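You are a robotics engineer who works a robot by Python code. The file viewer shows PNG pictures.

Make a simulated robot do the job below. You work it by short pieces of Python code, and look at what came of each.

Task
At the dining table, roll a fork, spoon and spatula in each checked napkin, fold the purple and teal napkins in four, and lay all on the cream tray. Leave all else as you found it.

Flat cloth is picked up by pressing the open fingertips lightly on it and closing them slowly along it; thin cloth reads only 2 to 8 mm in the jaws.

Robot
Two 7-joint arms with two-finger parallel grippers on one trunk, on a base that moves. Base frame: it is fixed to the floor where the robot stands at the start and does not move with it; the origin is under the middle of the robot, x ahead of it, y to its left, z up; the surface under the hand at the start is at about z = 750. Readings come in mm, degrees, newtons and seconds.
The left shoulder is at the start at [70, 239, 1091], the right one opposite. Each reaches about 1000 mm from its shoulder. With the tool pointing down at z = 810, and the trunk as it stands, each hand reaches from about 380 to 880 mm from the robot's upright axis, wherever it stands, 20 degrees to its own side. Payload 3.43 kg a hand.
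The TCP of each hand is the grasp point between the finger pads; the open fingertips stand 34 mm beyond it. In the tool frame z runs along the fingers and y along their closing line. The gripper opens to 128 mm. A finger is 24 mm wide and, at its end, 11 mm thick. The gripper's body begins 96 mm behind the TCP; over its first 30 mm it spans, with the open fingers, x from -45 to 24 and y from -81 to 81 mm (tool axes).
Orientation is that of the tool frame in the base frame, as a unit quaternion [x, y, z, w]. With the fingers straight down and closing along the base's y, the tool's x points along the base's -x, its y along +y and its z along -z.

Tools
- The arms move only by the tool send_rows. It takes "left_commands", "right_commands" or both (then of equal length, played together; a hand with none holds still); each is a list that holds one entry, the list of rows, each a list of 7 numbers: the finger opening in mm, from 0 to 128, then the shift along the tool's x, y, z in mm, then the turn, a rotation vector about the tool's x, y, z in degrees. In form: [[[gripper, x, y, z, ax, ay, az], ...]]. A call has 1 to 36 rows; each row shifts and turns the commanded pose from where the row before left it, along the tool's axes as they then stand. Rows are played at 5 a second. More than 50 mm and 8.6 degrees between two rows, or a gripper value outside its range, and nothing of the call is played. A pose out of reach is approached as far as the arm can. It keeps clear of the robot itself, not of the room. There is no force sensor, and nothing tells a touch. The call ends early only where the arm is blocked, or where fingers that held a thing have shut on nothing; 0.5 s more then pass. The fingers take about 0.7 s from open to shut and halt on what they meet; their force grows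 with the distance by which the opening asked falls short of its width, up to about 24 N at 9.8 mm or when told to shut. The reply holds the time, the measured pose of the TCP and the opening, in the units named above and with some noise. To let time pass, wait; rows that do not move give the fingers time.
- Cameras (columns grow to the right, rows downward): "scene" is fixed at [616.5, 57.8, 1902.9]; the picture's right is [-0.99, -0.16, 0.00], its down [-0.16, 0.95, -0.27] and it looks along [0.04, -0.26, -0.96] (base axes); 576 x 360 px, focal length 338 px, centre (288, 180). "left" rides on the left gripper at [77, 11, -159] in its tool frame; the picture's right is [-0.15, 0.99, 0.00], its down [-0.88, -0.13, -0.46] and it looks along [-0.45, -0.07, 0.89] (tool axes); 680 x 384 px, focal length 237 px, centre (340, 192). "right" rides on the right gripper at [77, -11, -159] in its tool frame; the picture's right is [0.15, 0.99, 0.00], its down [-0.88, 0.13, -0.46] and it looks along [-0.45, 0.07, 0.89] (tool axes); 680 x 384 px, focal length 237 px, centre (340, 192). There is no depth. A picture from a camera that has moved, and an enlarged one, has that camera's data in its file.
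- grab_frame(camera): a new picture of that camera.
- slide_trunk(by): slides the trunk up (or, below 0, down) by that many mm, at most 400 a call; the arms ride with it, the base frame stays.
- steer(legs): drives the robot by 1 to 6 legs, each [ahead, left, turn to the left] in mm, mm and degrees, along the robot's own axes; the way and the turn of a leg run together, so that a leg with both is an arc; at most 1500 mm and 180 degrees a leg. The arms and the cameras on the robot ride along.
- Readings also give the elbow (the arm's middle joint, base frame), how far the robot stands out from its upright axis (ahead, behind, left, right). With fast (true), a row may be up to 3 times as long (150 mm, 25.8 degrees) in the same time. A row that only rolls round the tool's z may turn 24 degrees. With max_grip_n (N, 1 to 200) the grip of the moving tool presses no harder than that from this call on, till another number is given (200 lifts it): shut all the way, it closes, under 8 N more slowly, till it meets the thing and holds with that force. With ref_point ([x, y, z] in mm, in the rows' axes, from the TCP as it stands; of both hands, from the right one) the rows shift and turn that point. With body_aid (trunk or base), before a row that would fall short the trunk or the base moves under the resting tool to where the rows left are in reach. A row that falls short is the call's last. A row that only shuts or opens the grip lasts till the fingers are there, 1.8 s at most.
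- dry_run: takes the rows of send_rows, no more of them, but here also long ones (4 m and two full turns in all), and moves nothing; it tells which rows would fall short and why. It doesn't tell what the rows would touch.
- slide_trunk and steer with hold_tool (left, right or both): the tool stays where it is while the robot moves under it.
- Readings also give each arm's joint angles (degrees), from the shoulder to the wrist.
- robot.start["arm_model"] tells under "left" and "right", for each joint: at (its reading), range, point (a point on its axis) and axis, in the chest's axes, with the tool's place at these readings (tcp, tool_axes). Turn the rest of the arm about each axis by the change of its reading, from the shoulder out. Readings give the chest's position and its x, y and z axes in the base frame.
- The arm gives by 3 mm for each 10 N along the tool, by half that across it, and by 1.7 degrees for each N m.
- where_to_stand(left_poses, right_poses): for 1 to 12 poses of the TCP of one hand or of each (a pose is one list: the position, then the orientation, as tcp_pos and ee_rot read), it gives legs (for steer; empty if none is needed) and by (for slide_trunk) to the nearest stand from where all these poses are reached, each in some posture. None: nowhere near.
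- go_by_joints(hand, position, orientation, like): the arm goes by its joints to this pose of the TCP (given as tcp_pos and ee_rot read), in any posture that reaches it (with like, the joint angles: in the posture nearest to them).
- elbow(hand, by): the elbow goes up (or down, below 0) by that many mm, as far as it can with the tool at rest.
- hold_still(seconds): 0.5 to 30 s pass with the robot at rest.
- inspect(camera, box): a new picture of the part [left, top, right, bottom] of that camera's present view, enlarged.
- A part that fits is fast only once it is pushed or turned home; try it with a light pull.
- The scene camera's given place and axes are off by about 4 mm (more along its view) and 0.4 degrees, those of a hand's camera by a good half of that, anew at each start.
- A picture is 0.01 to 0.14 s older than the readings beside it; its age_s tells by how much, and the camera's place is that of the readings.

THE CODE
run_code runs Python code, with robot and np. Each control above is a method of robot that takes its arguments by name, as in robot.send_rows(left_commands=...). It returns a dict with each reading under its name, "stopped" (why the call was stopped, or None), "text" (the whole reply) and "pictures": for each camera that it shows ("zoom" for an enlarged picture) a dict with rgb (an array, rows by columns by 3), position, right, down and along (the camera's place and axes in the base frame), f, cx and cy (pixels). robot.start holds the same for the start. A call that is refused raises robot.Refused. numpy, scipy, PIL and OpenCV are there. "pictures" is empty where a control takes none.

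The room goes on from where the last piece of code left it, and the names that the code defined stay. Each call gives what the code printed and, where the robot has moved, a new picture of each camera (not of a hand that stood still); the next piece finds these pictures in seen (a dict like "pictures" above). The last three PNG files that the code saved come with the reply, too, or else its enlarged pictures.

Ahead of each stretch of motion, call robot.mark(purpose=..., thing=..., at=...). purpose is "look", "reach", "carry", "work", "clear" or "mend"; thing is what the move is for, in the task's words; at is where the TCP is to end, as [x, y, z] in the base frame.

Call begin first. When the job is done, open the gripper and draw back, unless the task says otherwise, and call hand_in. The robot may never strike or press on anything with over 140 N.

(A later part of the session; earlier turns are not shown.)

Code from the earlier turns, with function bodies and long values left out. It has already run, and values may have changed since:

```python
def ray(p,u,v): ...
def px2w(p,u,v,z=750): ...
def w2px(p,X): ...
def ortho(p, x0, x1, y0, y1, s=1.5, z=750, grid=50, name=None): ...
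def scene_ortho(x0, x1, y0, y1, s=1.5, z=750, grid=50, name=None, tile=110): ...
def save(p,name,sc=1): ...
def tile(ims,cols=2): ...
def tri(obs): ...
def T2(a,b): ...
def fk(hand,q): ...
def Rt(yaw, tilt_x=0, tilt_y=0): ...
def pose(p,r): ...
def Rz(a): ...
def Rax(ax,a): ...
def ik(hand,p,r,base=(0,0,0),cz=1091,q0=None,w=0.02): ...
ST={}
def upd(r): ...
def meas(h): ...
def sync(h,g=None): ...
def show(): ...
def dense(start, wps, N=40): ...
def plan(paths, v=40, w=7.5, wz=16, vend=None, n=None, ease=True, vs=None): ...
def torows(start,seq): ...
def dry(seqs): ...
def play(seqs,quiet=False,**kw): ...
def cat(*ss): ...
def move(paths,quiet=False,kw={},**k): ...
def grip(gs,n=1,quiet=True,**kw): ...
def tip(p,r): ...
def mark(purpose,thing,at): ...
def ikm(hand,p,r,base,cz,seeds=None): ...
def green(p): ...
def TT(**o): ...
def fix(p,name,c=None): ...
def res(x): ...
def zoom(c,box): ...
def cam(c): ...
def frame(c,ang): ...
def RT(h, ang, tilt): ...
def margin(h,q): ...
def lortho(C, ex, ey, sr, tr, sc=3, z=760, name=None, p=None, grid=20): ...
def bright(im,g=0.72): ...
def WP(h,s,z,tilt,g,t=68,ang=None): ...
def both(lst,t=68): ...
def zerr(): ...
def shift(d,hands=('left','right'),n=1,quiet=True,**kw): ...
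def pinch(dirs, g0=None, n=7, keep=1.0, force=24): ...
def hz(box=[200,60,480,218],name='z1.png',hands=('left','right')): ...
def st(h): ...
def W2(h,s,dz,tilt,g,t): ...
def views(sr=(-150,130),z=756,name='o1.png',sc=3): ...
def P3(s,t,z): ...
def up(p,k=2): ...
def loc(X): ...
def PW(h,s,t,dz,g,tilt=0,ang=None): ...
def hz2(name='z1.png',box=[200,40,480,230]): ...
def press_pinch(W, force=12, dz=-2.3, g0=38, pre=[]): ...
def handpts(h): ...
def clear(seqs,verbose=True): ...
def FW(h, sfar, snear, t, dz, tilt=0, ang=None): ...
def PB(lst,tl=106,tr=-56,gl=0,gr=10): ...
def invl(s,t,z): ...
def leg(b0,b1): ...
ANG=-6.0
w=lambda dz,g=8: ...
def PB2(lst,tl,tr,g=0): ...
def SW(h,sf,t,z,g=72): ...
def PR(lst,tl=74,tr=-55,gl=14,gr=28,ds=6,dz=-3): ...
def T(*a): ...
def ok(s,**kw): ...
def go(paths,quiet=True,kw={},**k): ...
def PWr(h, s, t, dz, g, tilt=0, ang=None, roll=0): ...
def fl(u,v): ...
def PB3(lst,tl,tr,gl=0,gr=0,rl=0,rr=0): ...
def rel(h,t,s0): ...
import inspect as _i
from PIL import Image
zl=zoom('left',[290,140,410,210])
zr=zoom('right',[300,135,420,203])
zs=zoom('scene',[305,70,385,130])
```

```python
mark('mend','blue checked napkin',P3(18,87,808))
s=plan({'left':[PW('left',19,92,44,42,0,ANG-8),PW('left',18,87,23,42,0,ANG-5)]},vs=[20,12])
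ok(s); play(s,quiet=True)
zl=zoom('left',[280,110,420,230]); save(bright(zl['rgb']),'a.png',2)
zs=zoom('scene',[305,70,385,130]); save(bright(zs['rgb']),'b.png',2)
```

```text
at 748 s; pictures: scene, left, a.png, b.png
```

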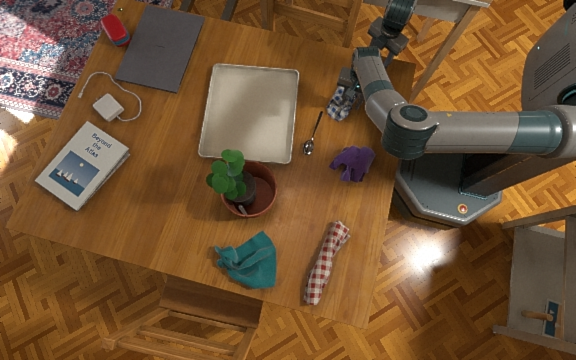

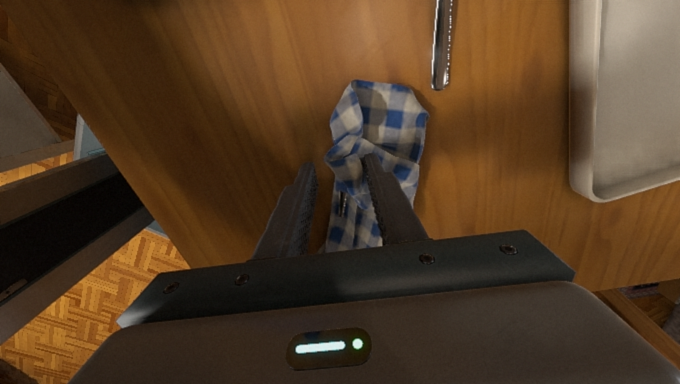

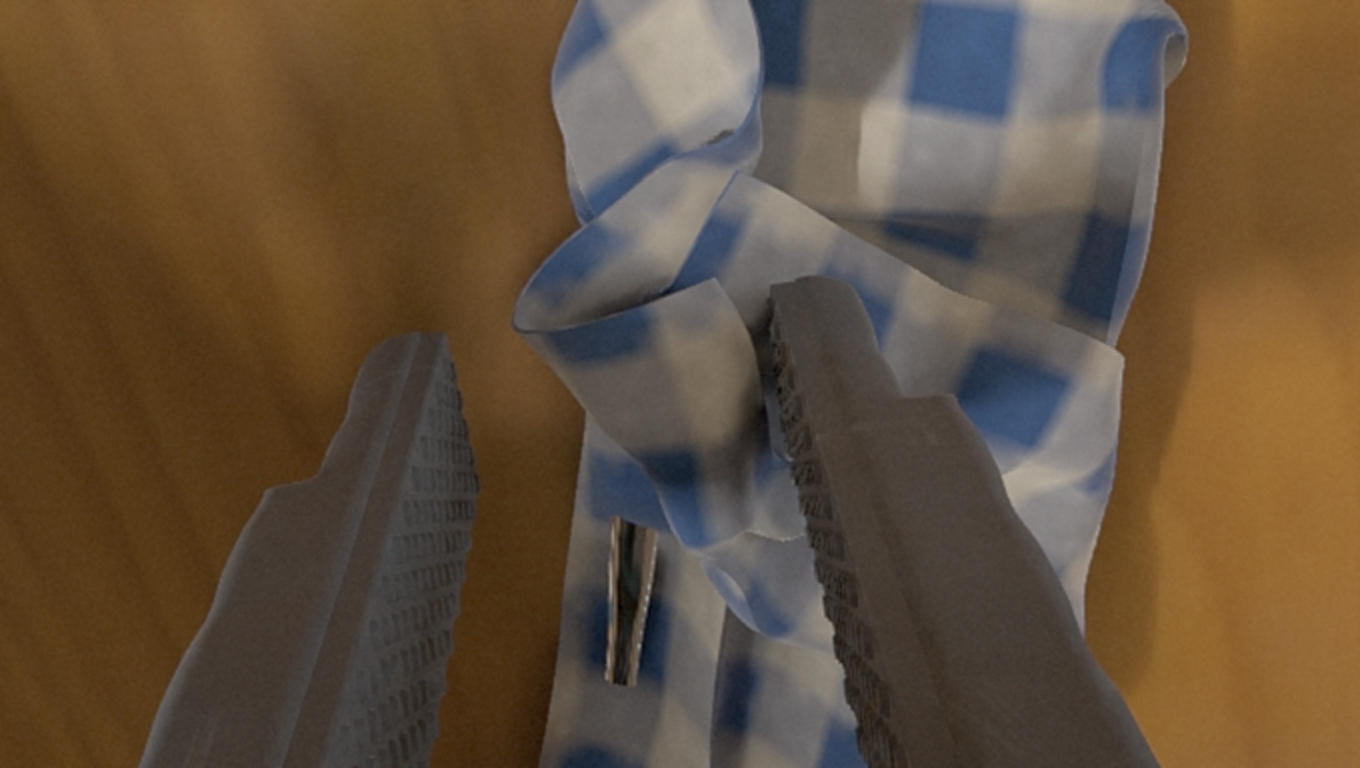

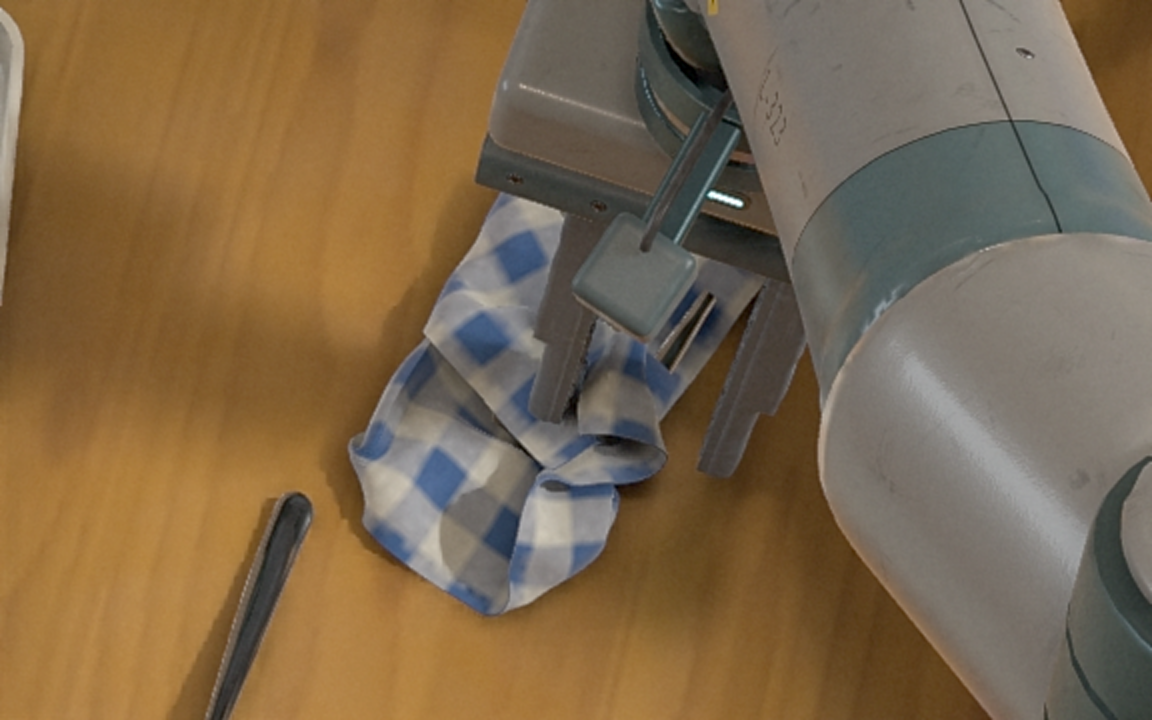

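```python
s=plan({'left':[PW('left',17,92,22,0,0,ANG-5)]},n=5)
s=cat(s,{'left':[s['left'][-1]]*2})
play(s,quiet=True,max_grip_n=10); print(ST['left_opening'])
if ST['left_opening']>1.2:
    go({'left':[PW('left',10,95,60,0,0,ANG-5),PW('left',-15,100,115,0,0,ANG)]},v=22)
    print(ST['left_opening'])
zs=zoom('scene',[295,60,405,140]); save(bright(zs['rgb']),'b.png',2)
```

```text
4.0
2.3
at 752 s; pictures: scene, left, b.png
```

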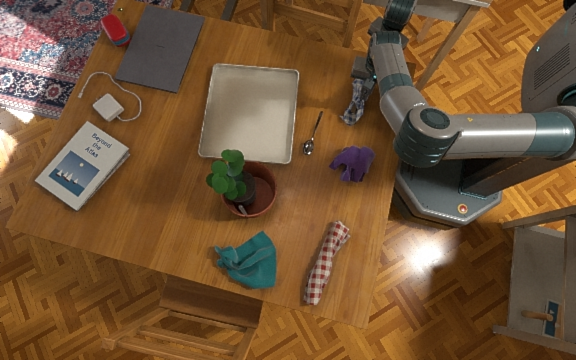

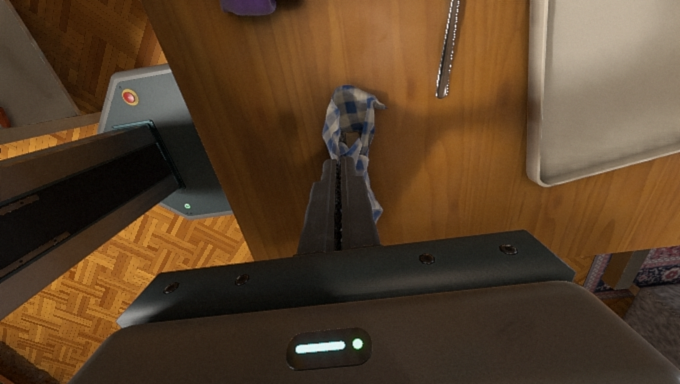

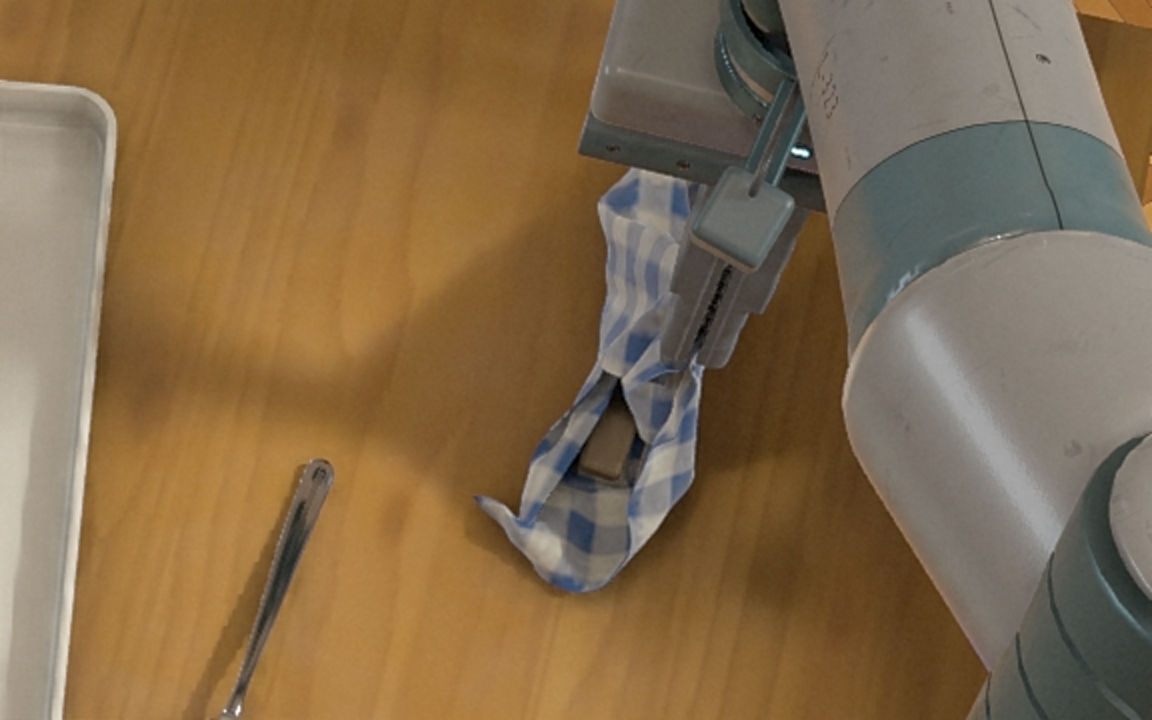

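```python
zl=zoom('left',[290,75,410,230]); save(bright(zl['rgb']),'a.png',2)
save(bright(cam('right')['rgb']),'c.png',2)
```

```text
at 752 s; pictures: a.png, c.png
```

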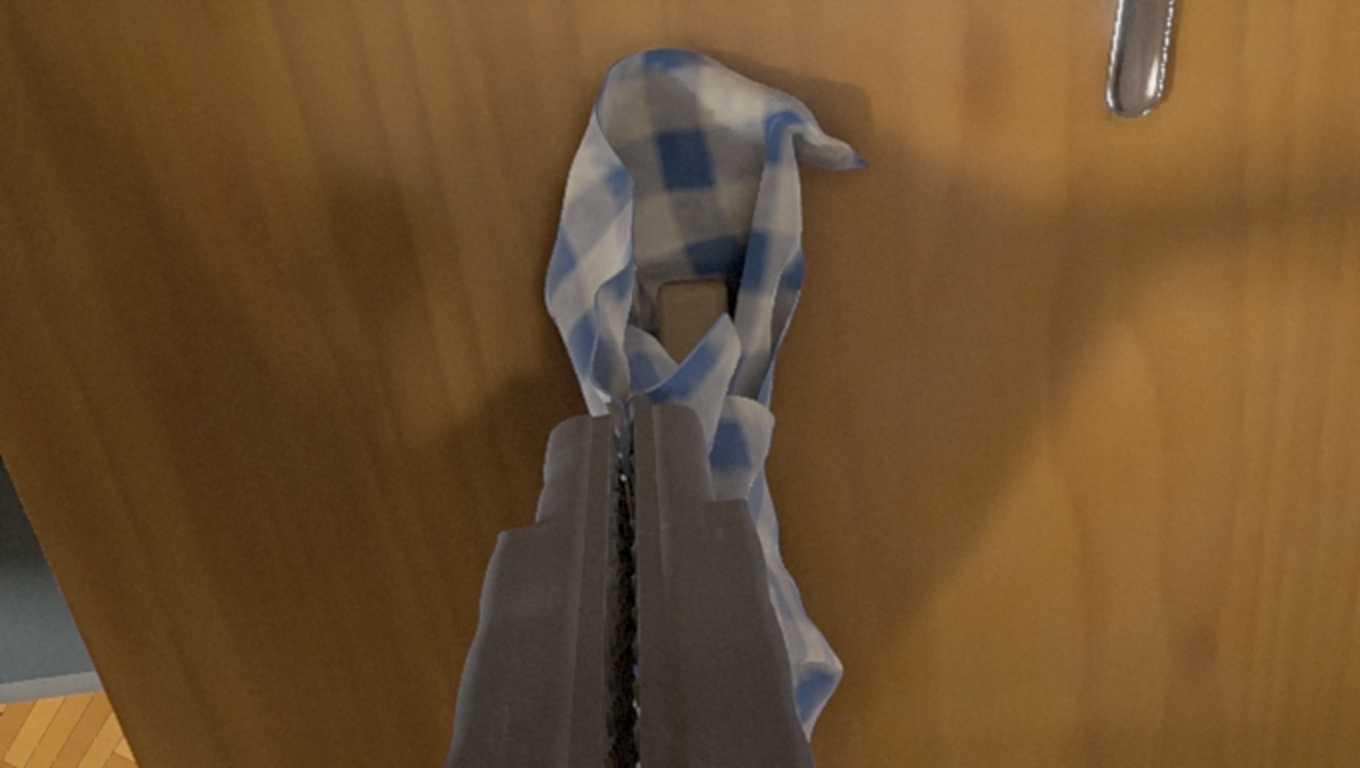

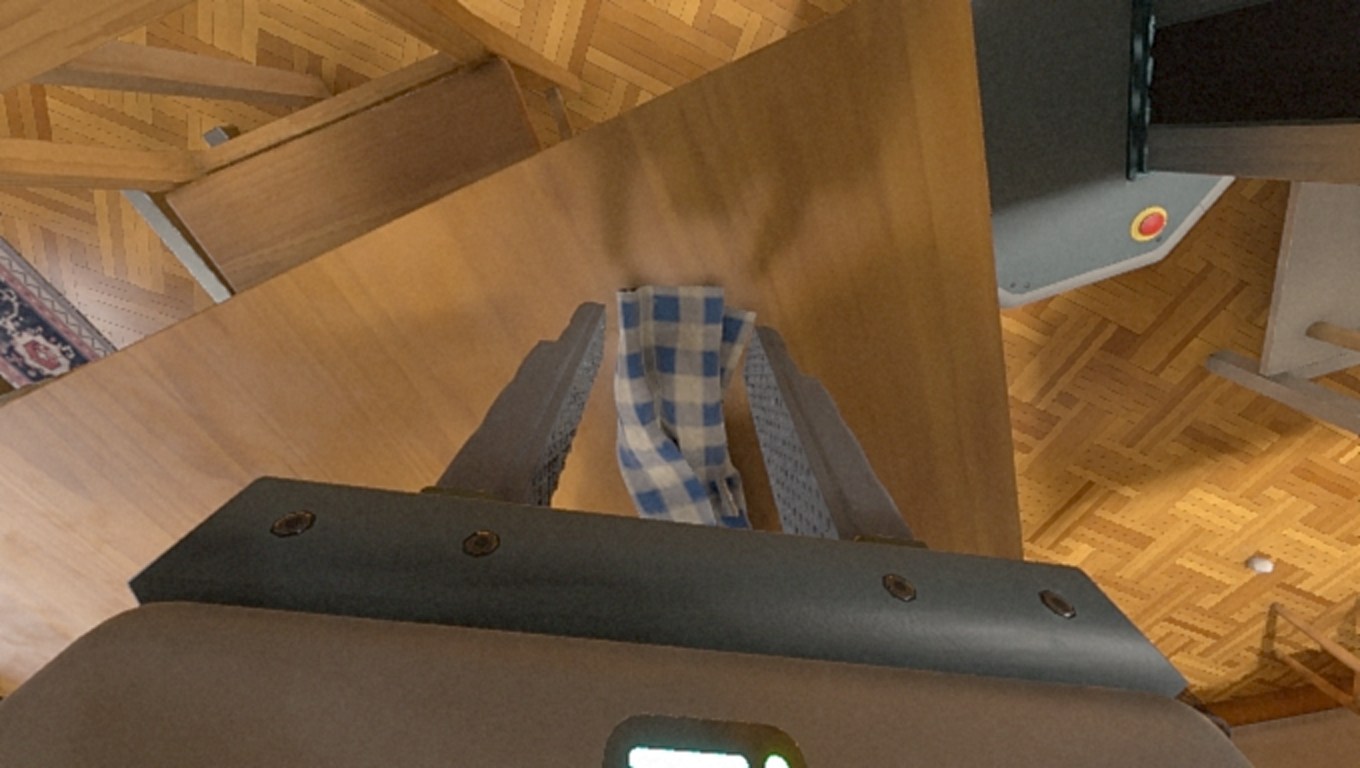

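```python
mark('mend','blue checked napkin',P3(-20,125,984))
s=plan({'left':[PW('left',-20,112,160,0,0,ANG),PW('left',-20,125,200,0,0,ANG)],
        'right':[PWr('right',-40,-100,90,55,0,ANG-20,18),PWr('right',-40,-115,110,50,0,ANG-10,38)]},v=18)
ok(s); play(s,quiet=True); print(ST['left_opening'])
zs=zoom('scene',[295,50,425,140]); save(bright(zs['rgb']),'b.png',2)
save(bright(cam('right')['rgb']),'c.png',2)
```

```text
2.3
at 755 s; pictures: scene, right, left, b.png, c.png
```

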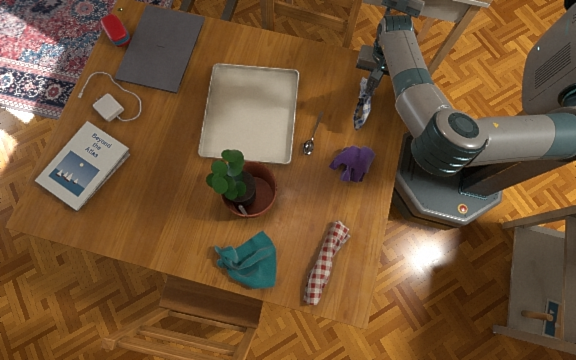

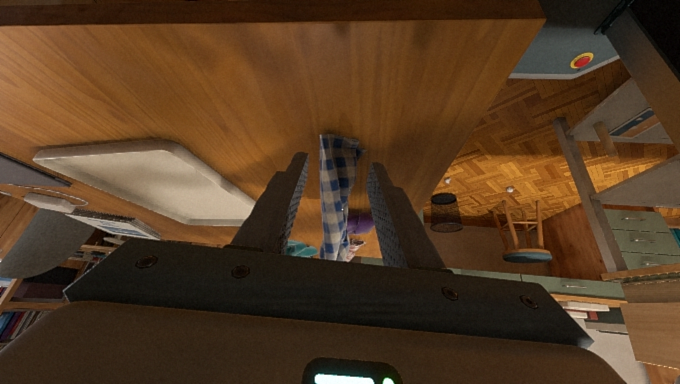

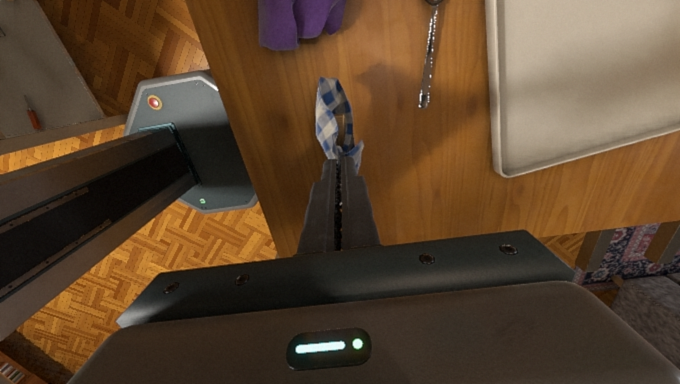

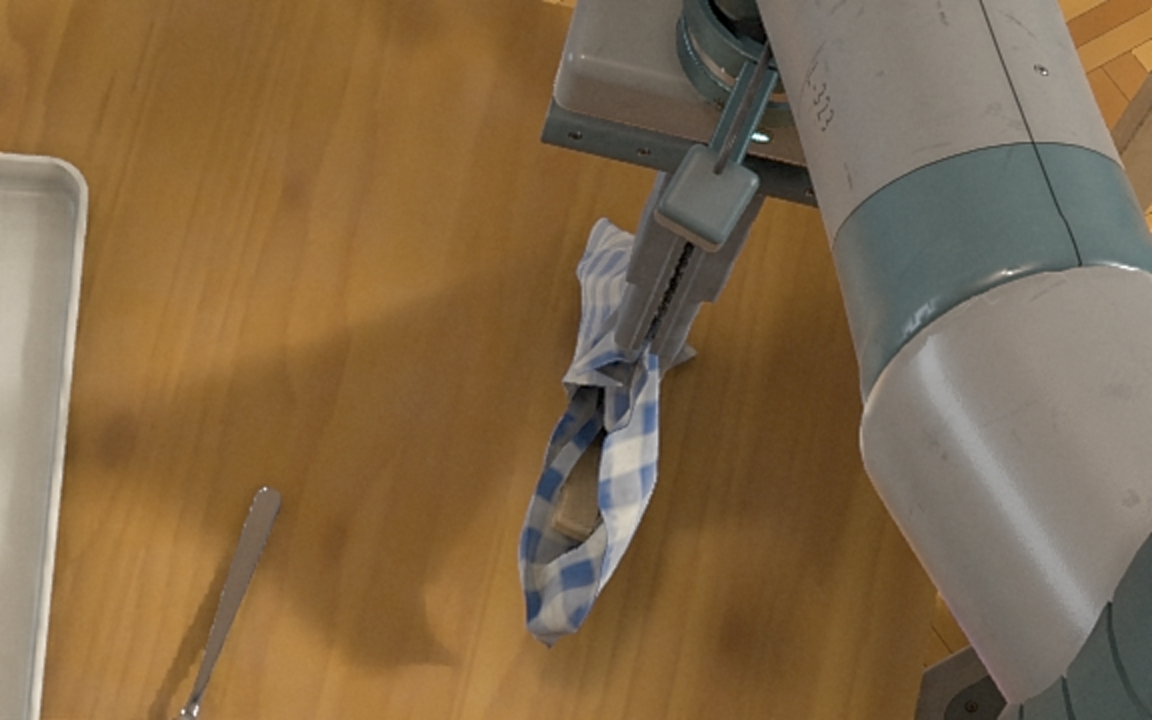

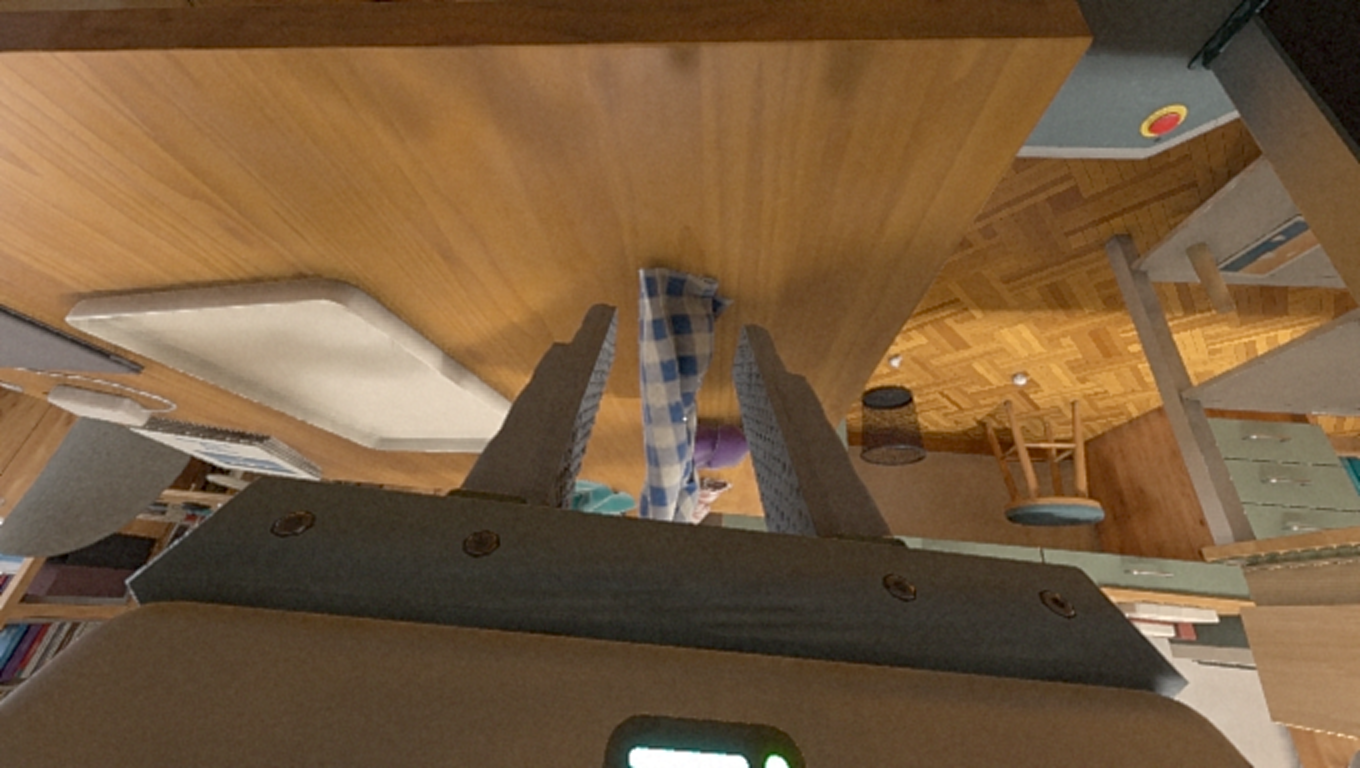

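```python
zr=zoom('right',[280,120,410,265]); save(bright(zr['rgb'])[::-1,::-1],'a.png',2)
for u,v in [(642,270),(718,282),(733,301)]:
    print([loc(px2w(cam('right'),u/2,v/2,z)).round(1) for z in (751,765)])
```

```text
[array([ -0.1, -29. ,   1. ]), array([ -4.2, -46.2,  15. ])]
[array([-53. , -18.8,   1. ]), array([-53.6, -36.7,  15. ])]
[array([-64.4,   3. ,   1. ]), array([-64.2, -16.4,  15. ])]
at 756 s; pictures: a.png
```

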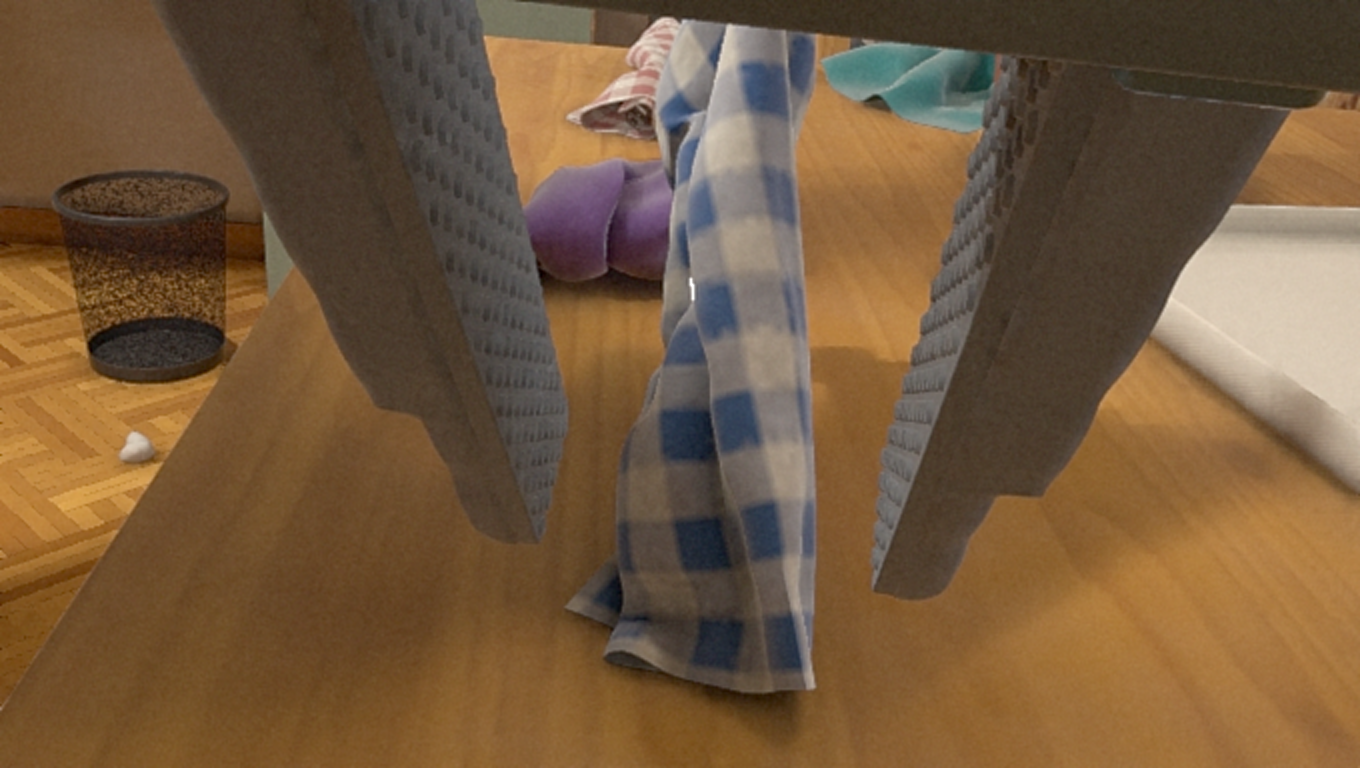

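```python
zs=zoom('scene',[345,80,385,105]); save(bright(zs['rgb']),'b.png',2)
print(w2px(zs,P3(-64.4,3,751))*2, w2px(zs,P3(-53,-19,751))*2, w2px(zs,P3(0,-29,751))*2)
zr=zoom('right',[320,125,380,165]); save(bright(zr['rgb'])[::-1,::-1],'a.png',2)
```

```text
[842.0561431  384.14792593] [790.53427014 221.88003653] [416.9704204  65.2945058]
at 756 s; pictures: b.png, a.png
```

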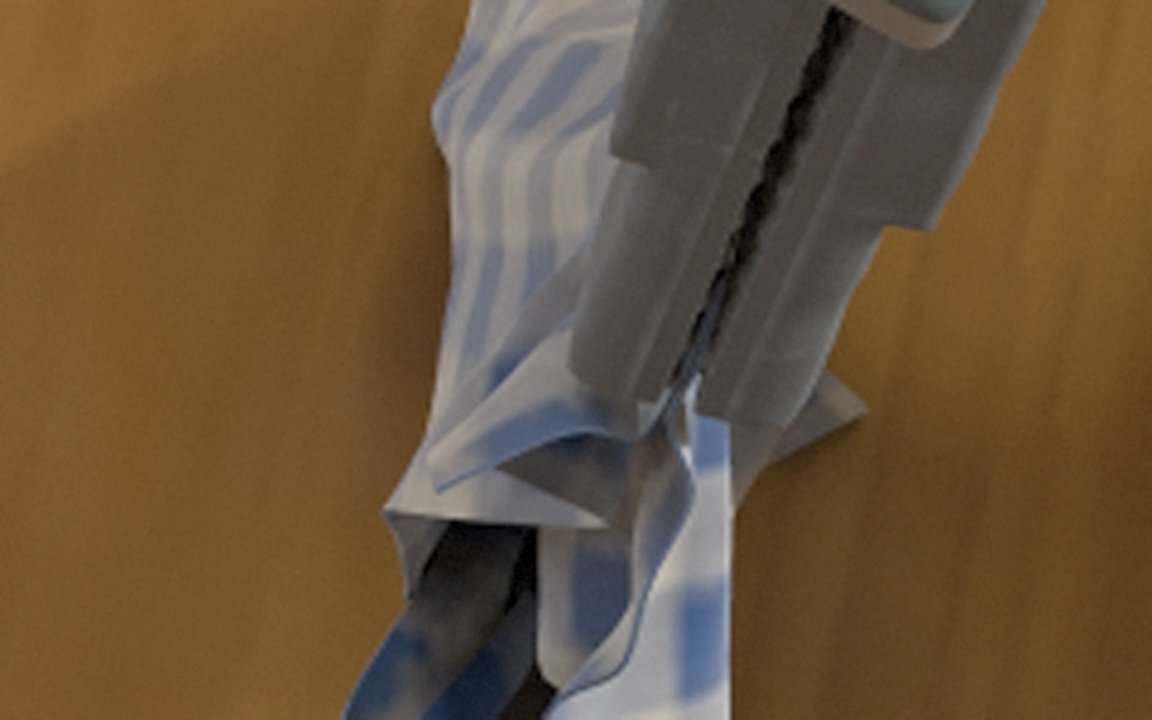

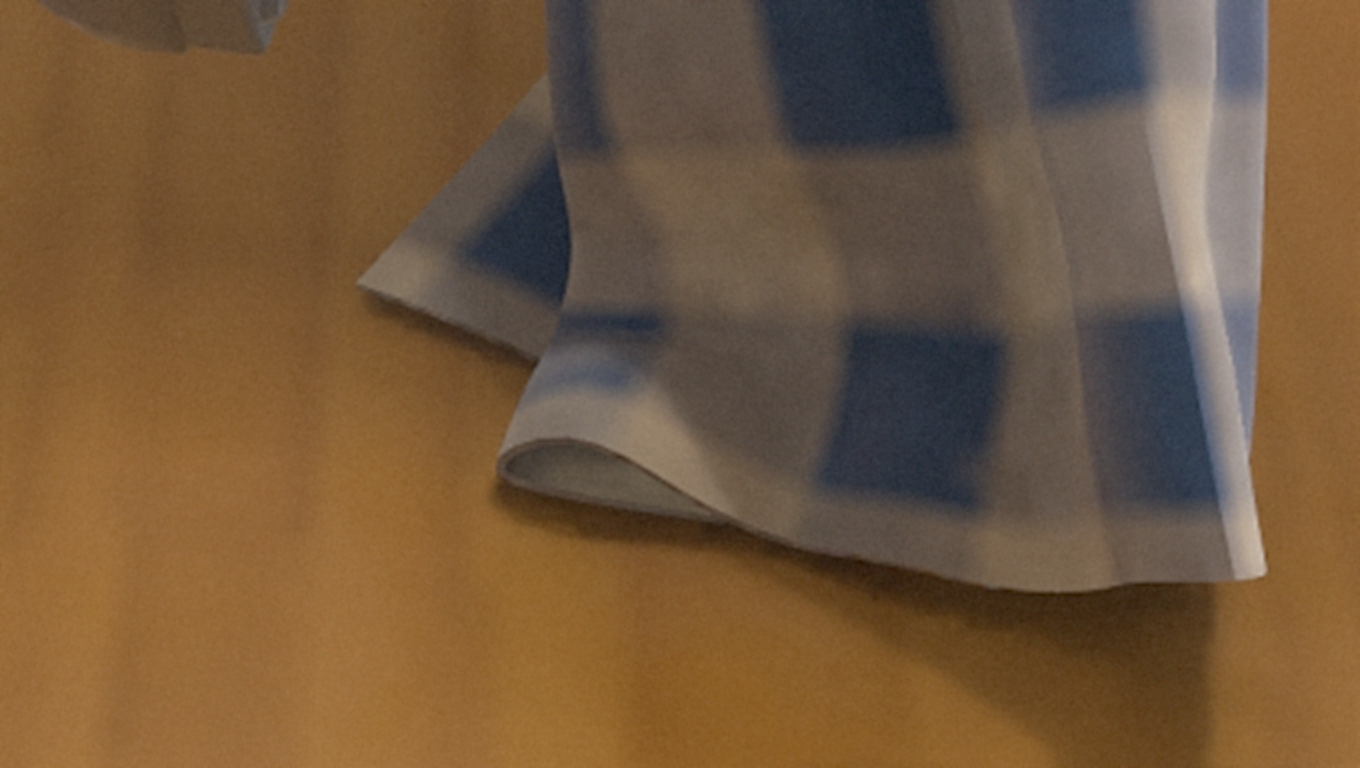

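```python
mark('mend','blue checked napkin',P3(-20,115,1046))
s=plan({'left':[PW('left',-20,125,235,0,0,ANG),PW('left',-20,115,262,0,0,ANG)],
        'right':[PWr('right',-40,-75,100,50,0,ANG-5,42),PWr('right',-35,-30,90,50,0,ANG,46)]},v=16)
ok(s); play(s,quiet=True); print(ST['left_opening'])
zs=zoom('scene',[295,50,425,140]); save(bright(zs['rgb']),'b.png',2)
zr=zoom('right',[270,100,420,265]); save(bright(zr['rgb'])[::-1,::-1],'a.png',2)
```

```text
2.3
at 758 s; pictures: scene, right, left, b.png, a.png
```

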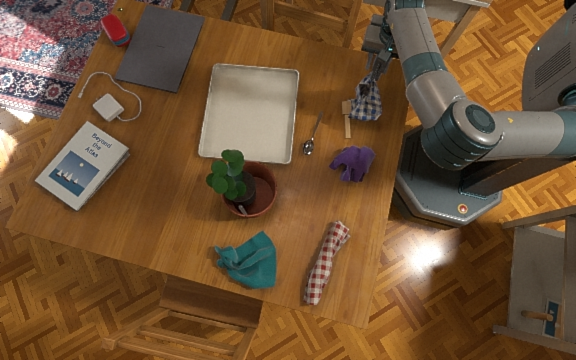

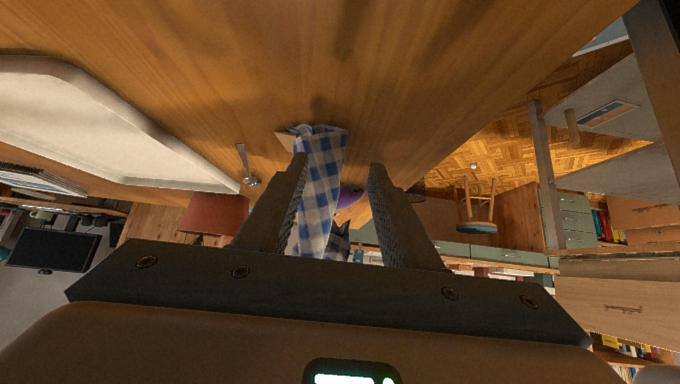

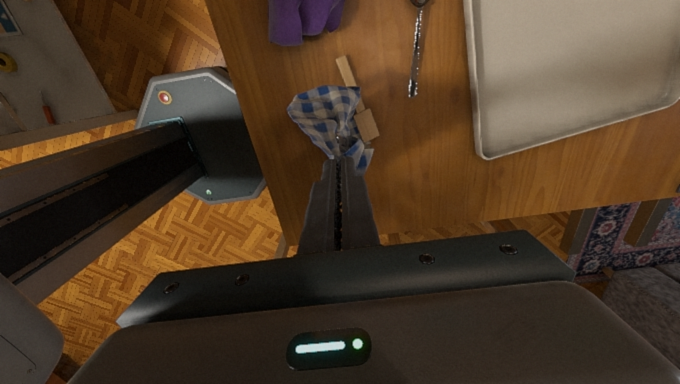

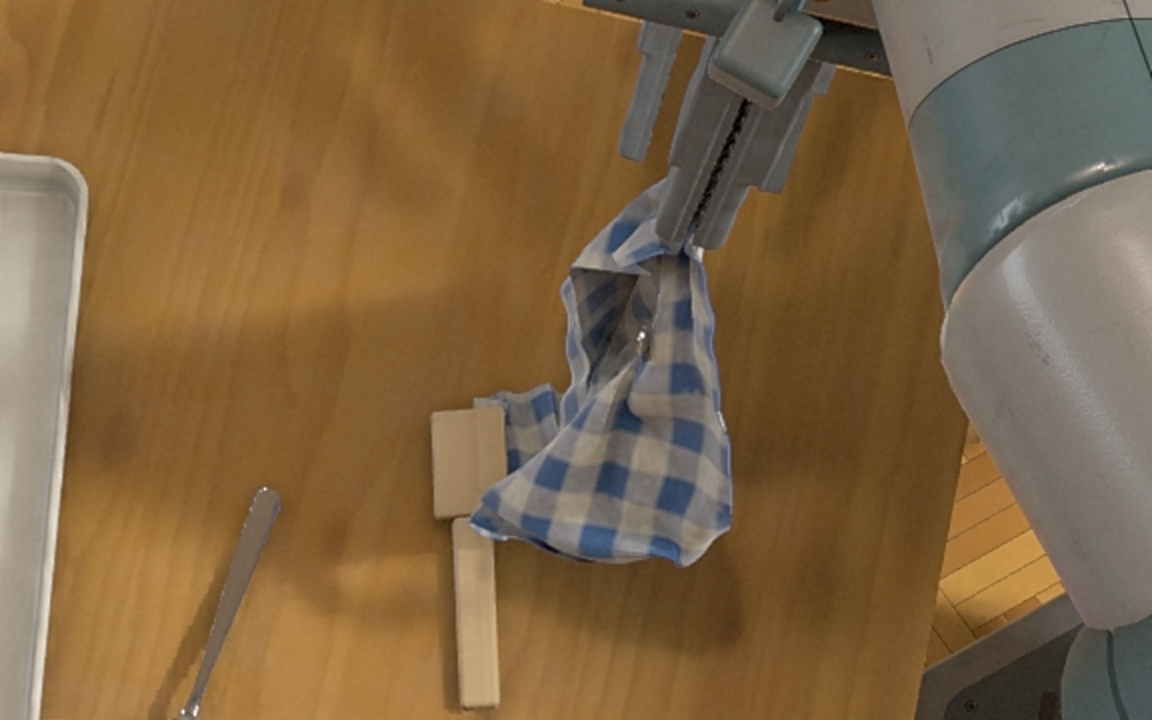

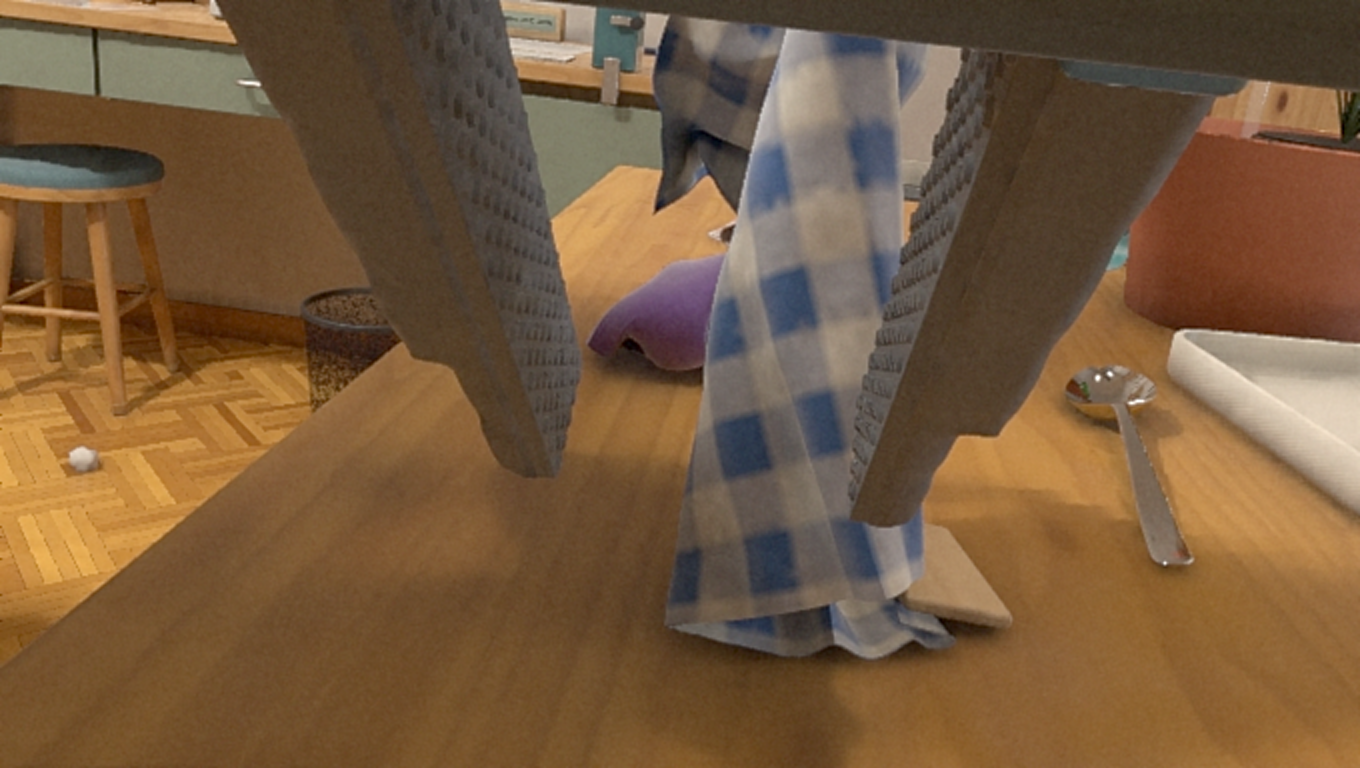

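```python
zrA=zr
u,v=fl(668/2,625/2)
for z in (752,765,775,785,795,805): print(loc(px2w(zrA,u,v,z)).round(1), np.linalg.norm(loc(px2w(zrA,u,v,z))-np.array([-20,115,263])).round())
zs2=zoom('scene',[335,65,395,125]); save(bright(zs2['rgb']),'b.png',2)
print([ (w2px(zs2,px2w(zrA,u,v,z))*2).round() for z in (752,765,775,785,795,805)])
for a in [(432,412),(505,408),(436,518),(462,708),(498,707),(455,520)]: print(loc(px2w(zs,a[0]/2,a[1]/2,758)).round(1))
zl=zoom('left',[270,50,410,190]); save(bright(zl['rgb']),'c.png',2)
```

```text
[-45.1  42.6   2. ] 272.0
[-43.6  21.8  15. ] 266.0
[-42.4   5.9  25. ] 263.0
[-41.2 -10.1  35. ] 261.0
[-40. -26.  45.] 260.0
[-38.8 -41.9  55. ] 261.0
[array([603., 432.]), array([621., 353.]), array([635., 292.]), array([649., 230.]), array([663., 168.]), array([677., 105.])]
[47.  73.3  8. ]
[14.3 62.2  8. ]
[ 33.1 126.4   8. ]
[  0.5 216.3   8. ]
[-15.2 211.5   8. ]
[ 24.3 125.1   8. ]
at 760 s; pictures: b.png, c.png
```

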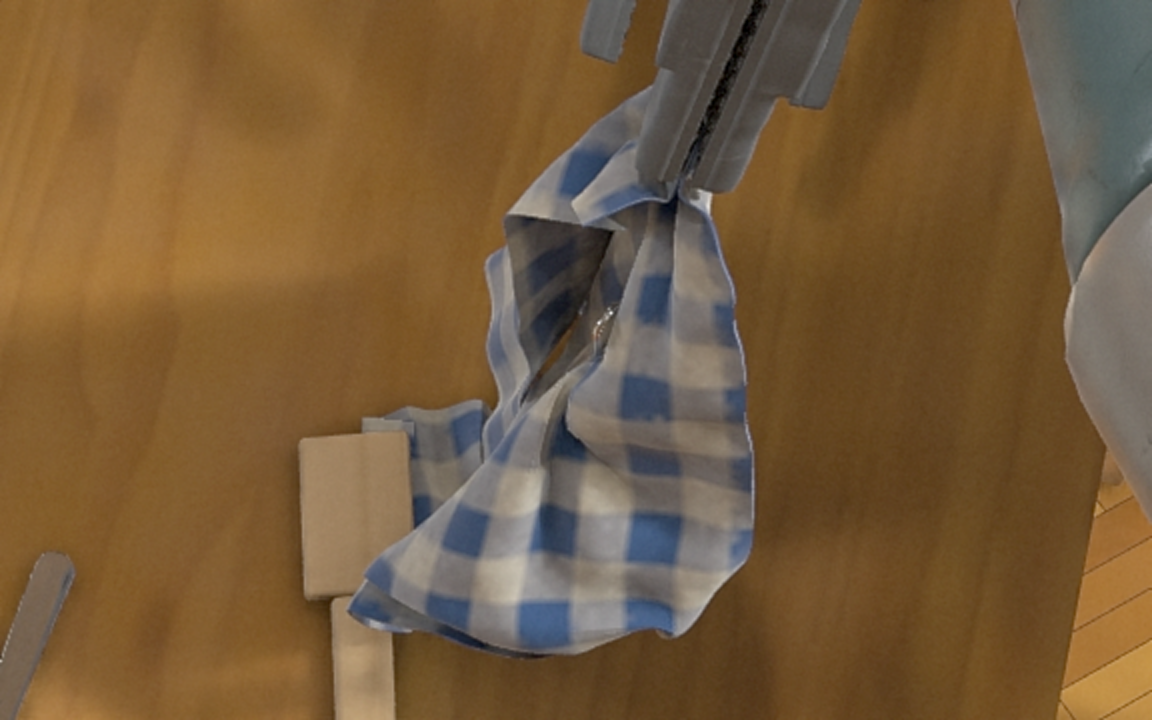

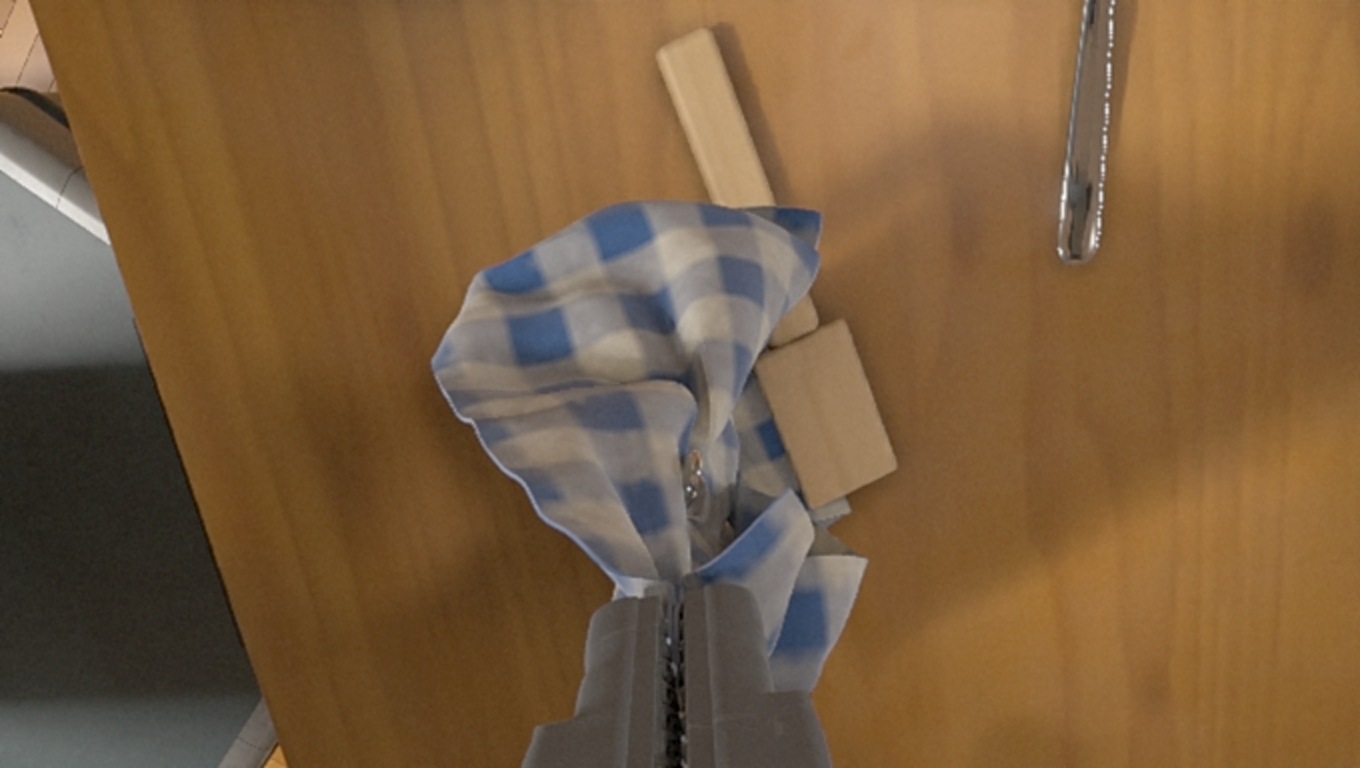

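```python
mark('mend','blue checked napkin',P3(-45,90,1120))
s=plan({'left':[PW('left',-40,100,295,0,0,ANG),PW('left',-50,85,335,0,0,ANG)],
        'right':[PWr('right',-42,-70,120,50,0,ANG,55),PWr('right',-45,-95,160,50,0,ANG,64)]},v=18)
ok(s); play(s,quiet=True); print(ST['left_opening'])
zs=zoom('scene',[320,45,420,135]); save(bright(zs['rgb']),'b.png',2)
zr=zoom('right',[250,70,440,265]); save(bright(zr['rgb'])[::-1,::-1],'a.png',2)
zl=zoom('left',[270,70,410,210]); save(bright(zl['rgb']),'c.png',2)
```

```text
2.3
at 763 s; pictures: scene, right, left, b.png, a.png, c.png
```

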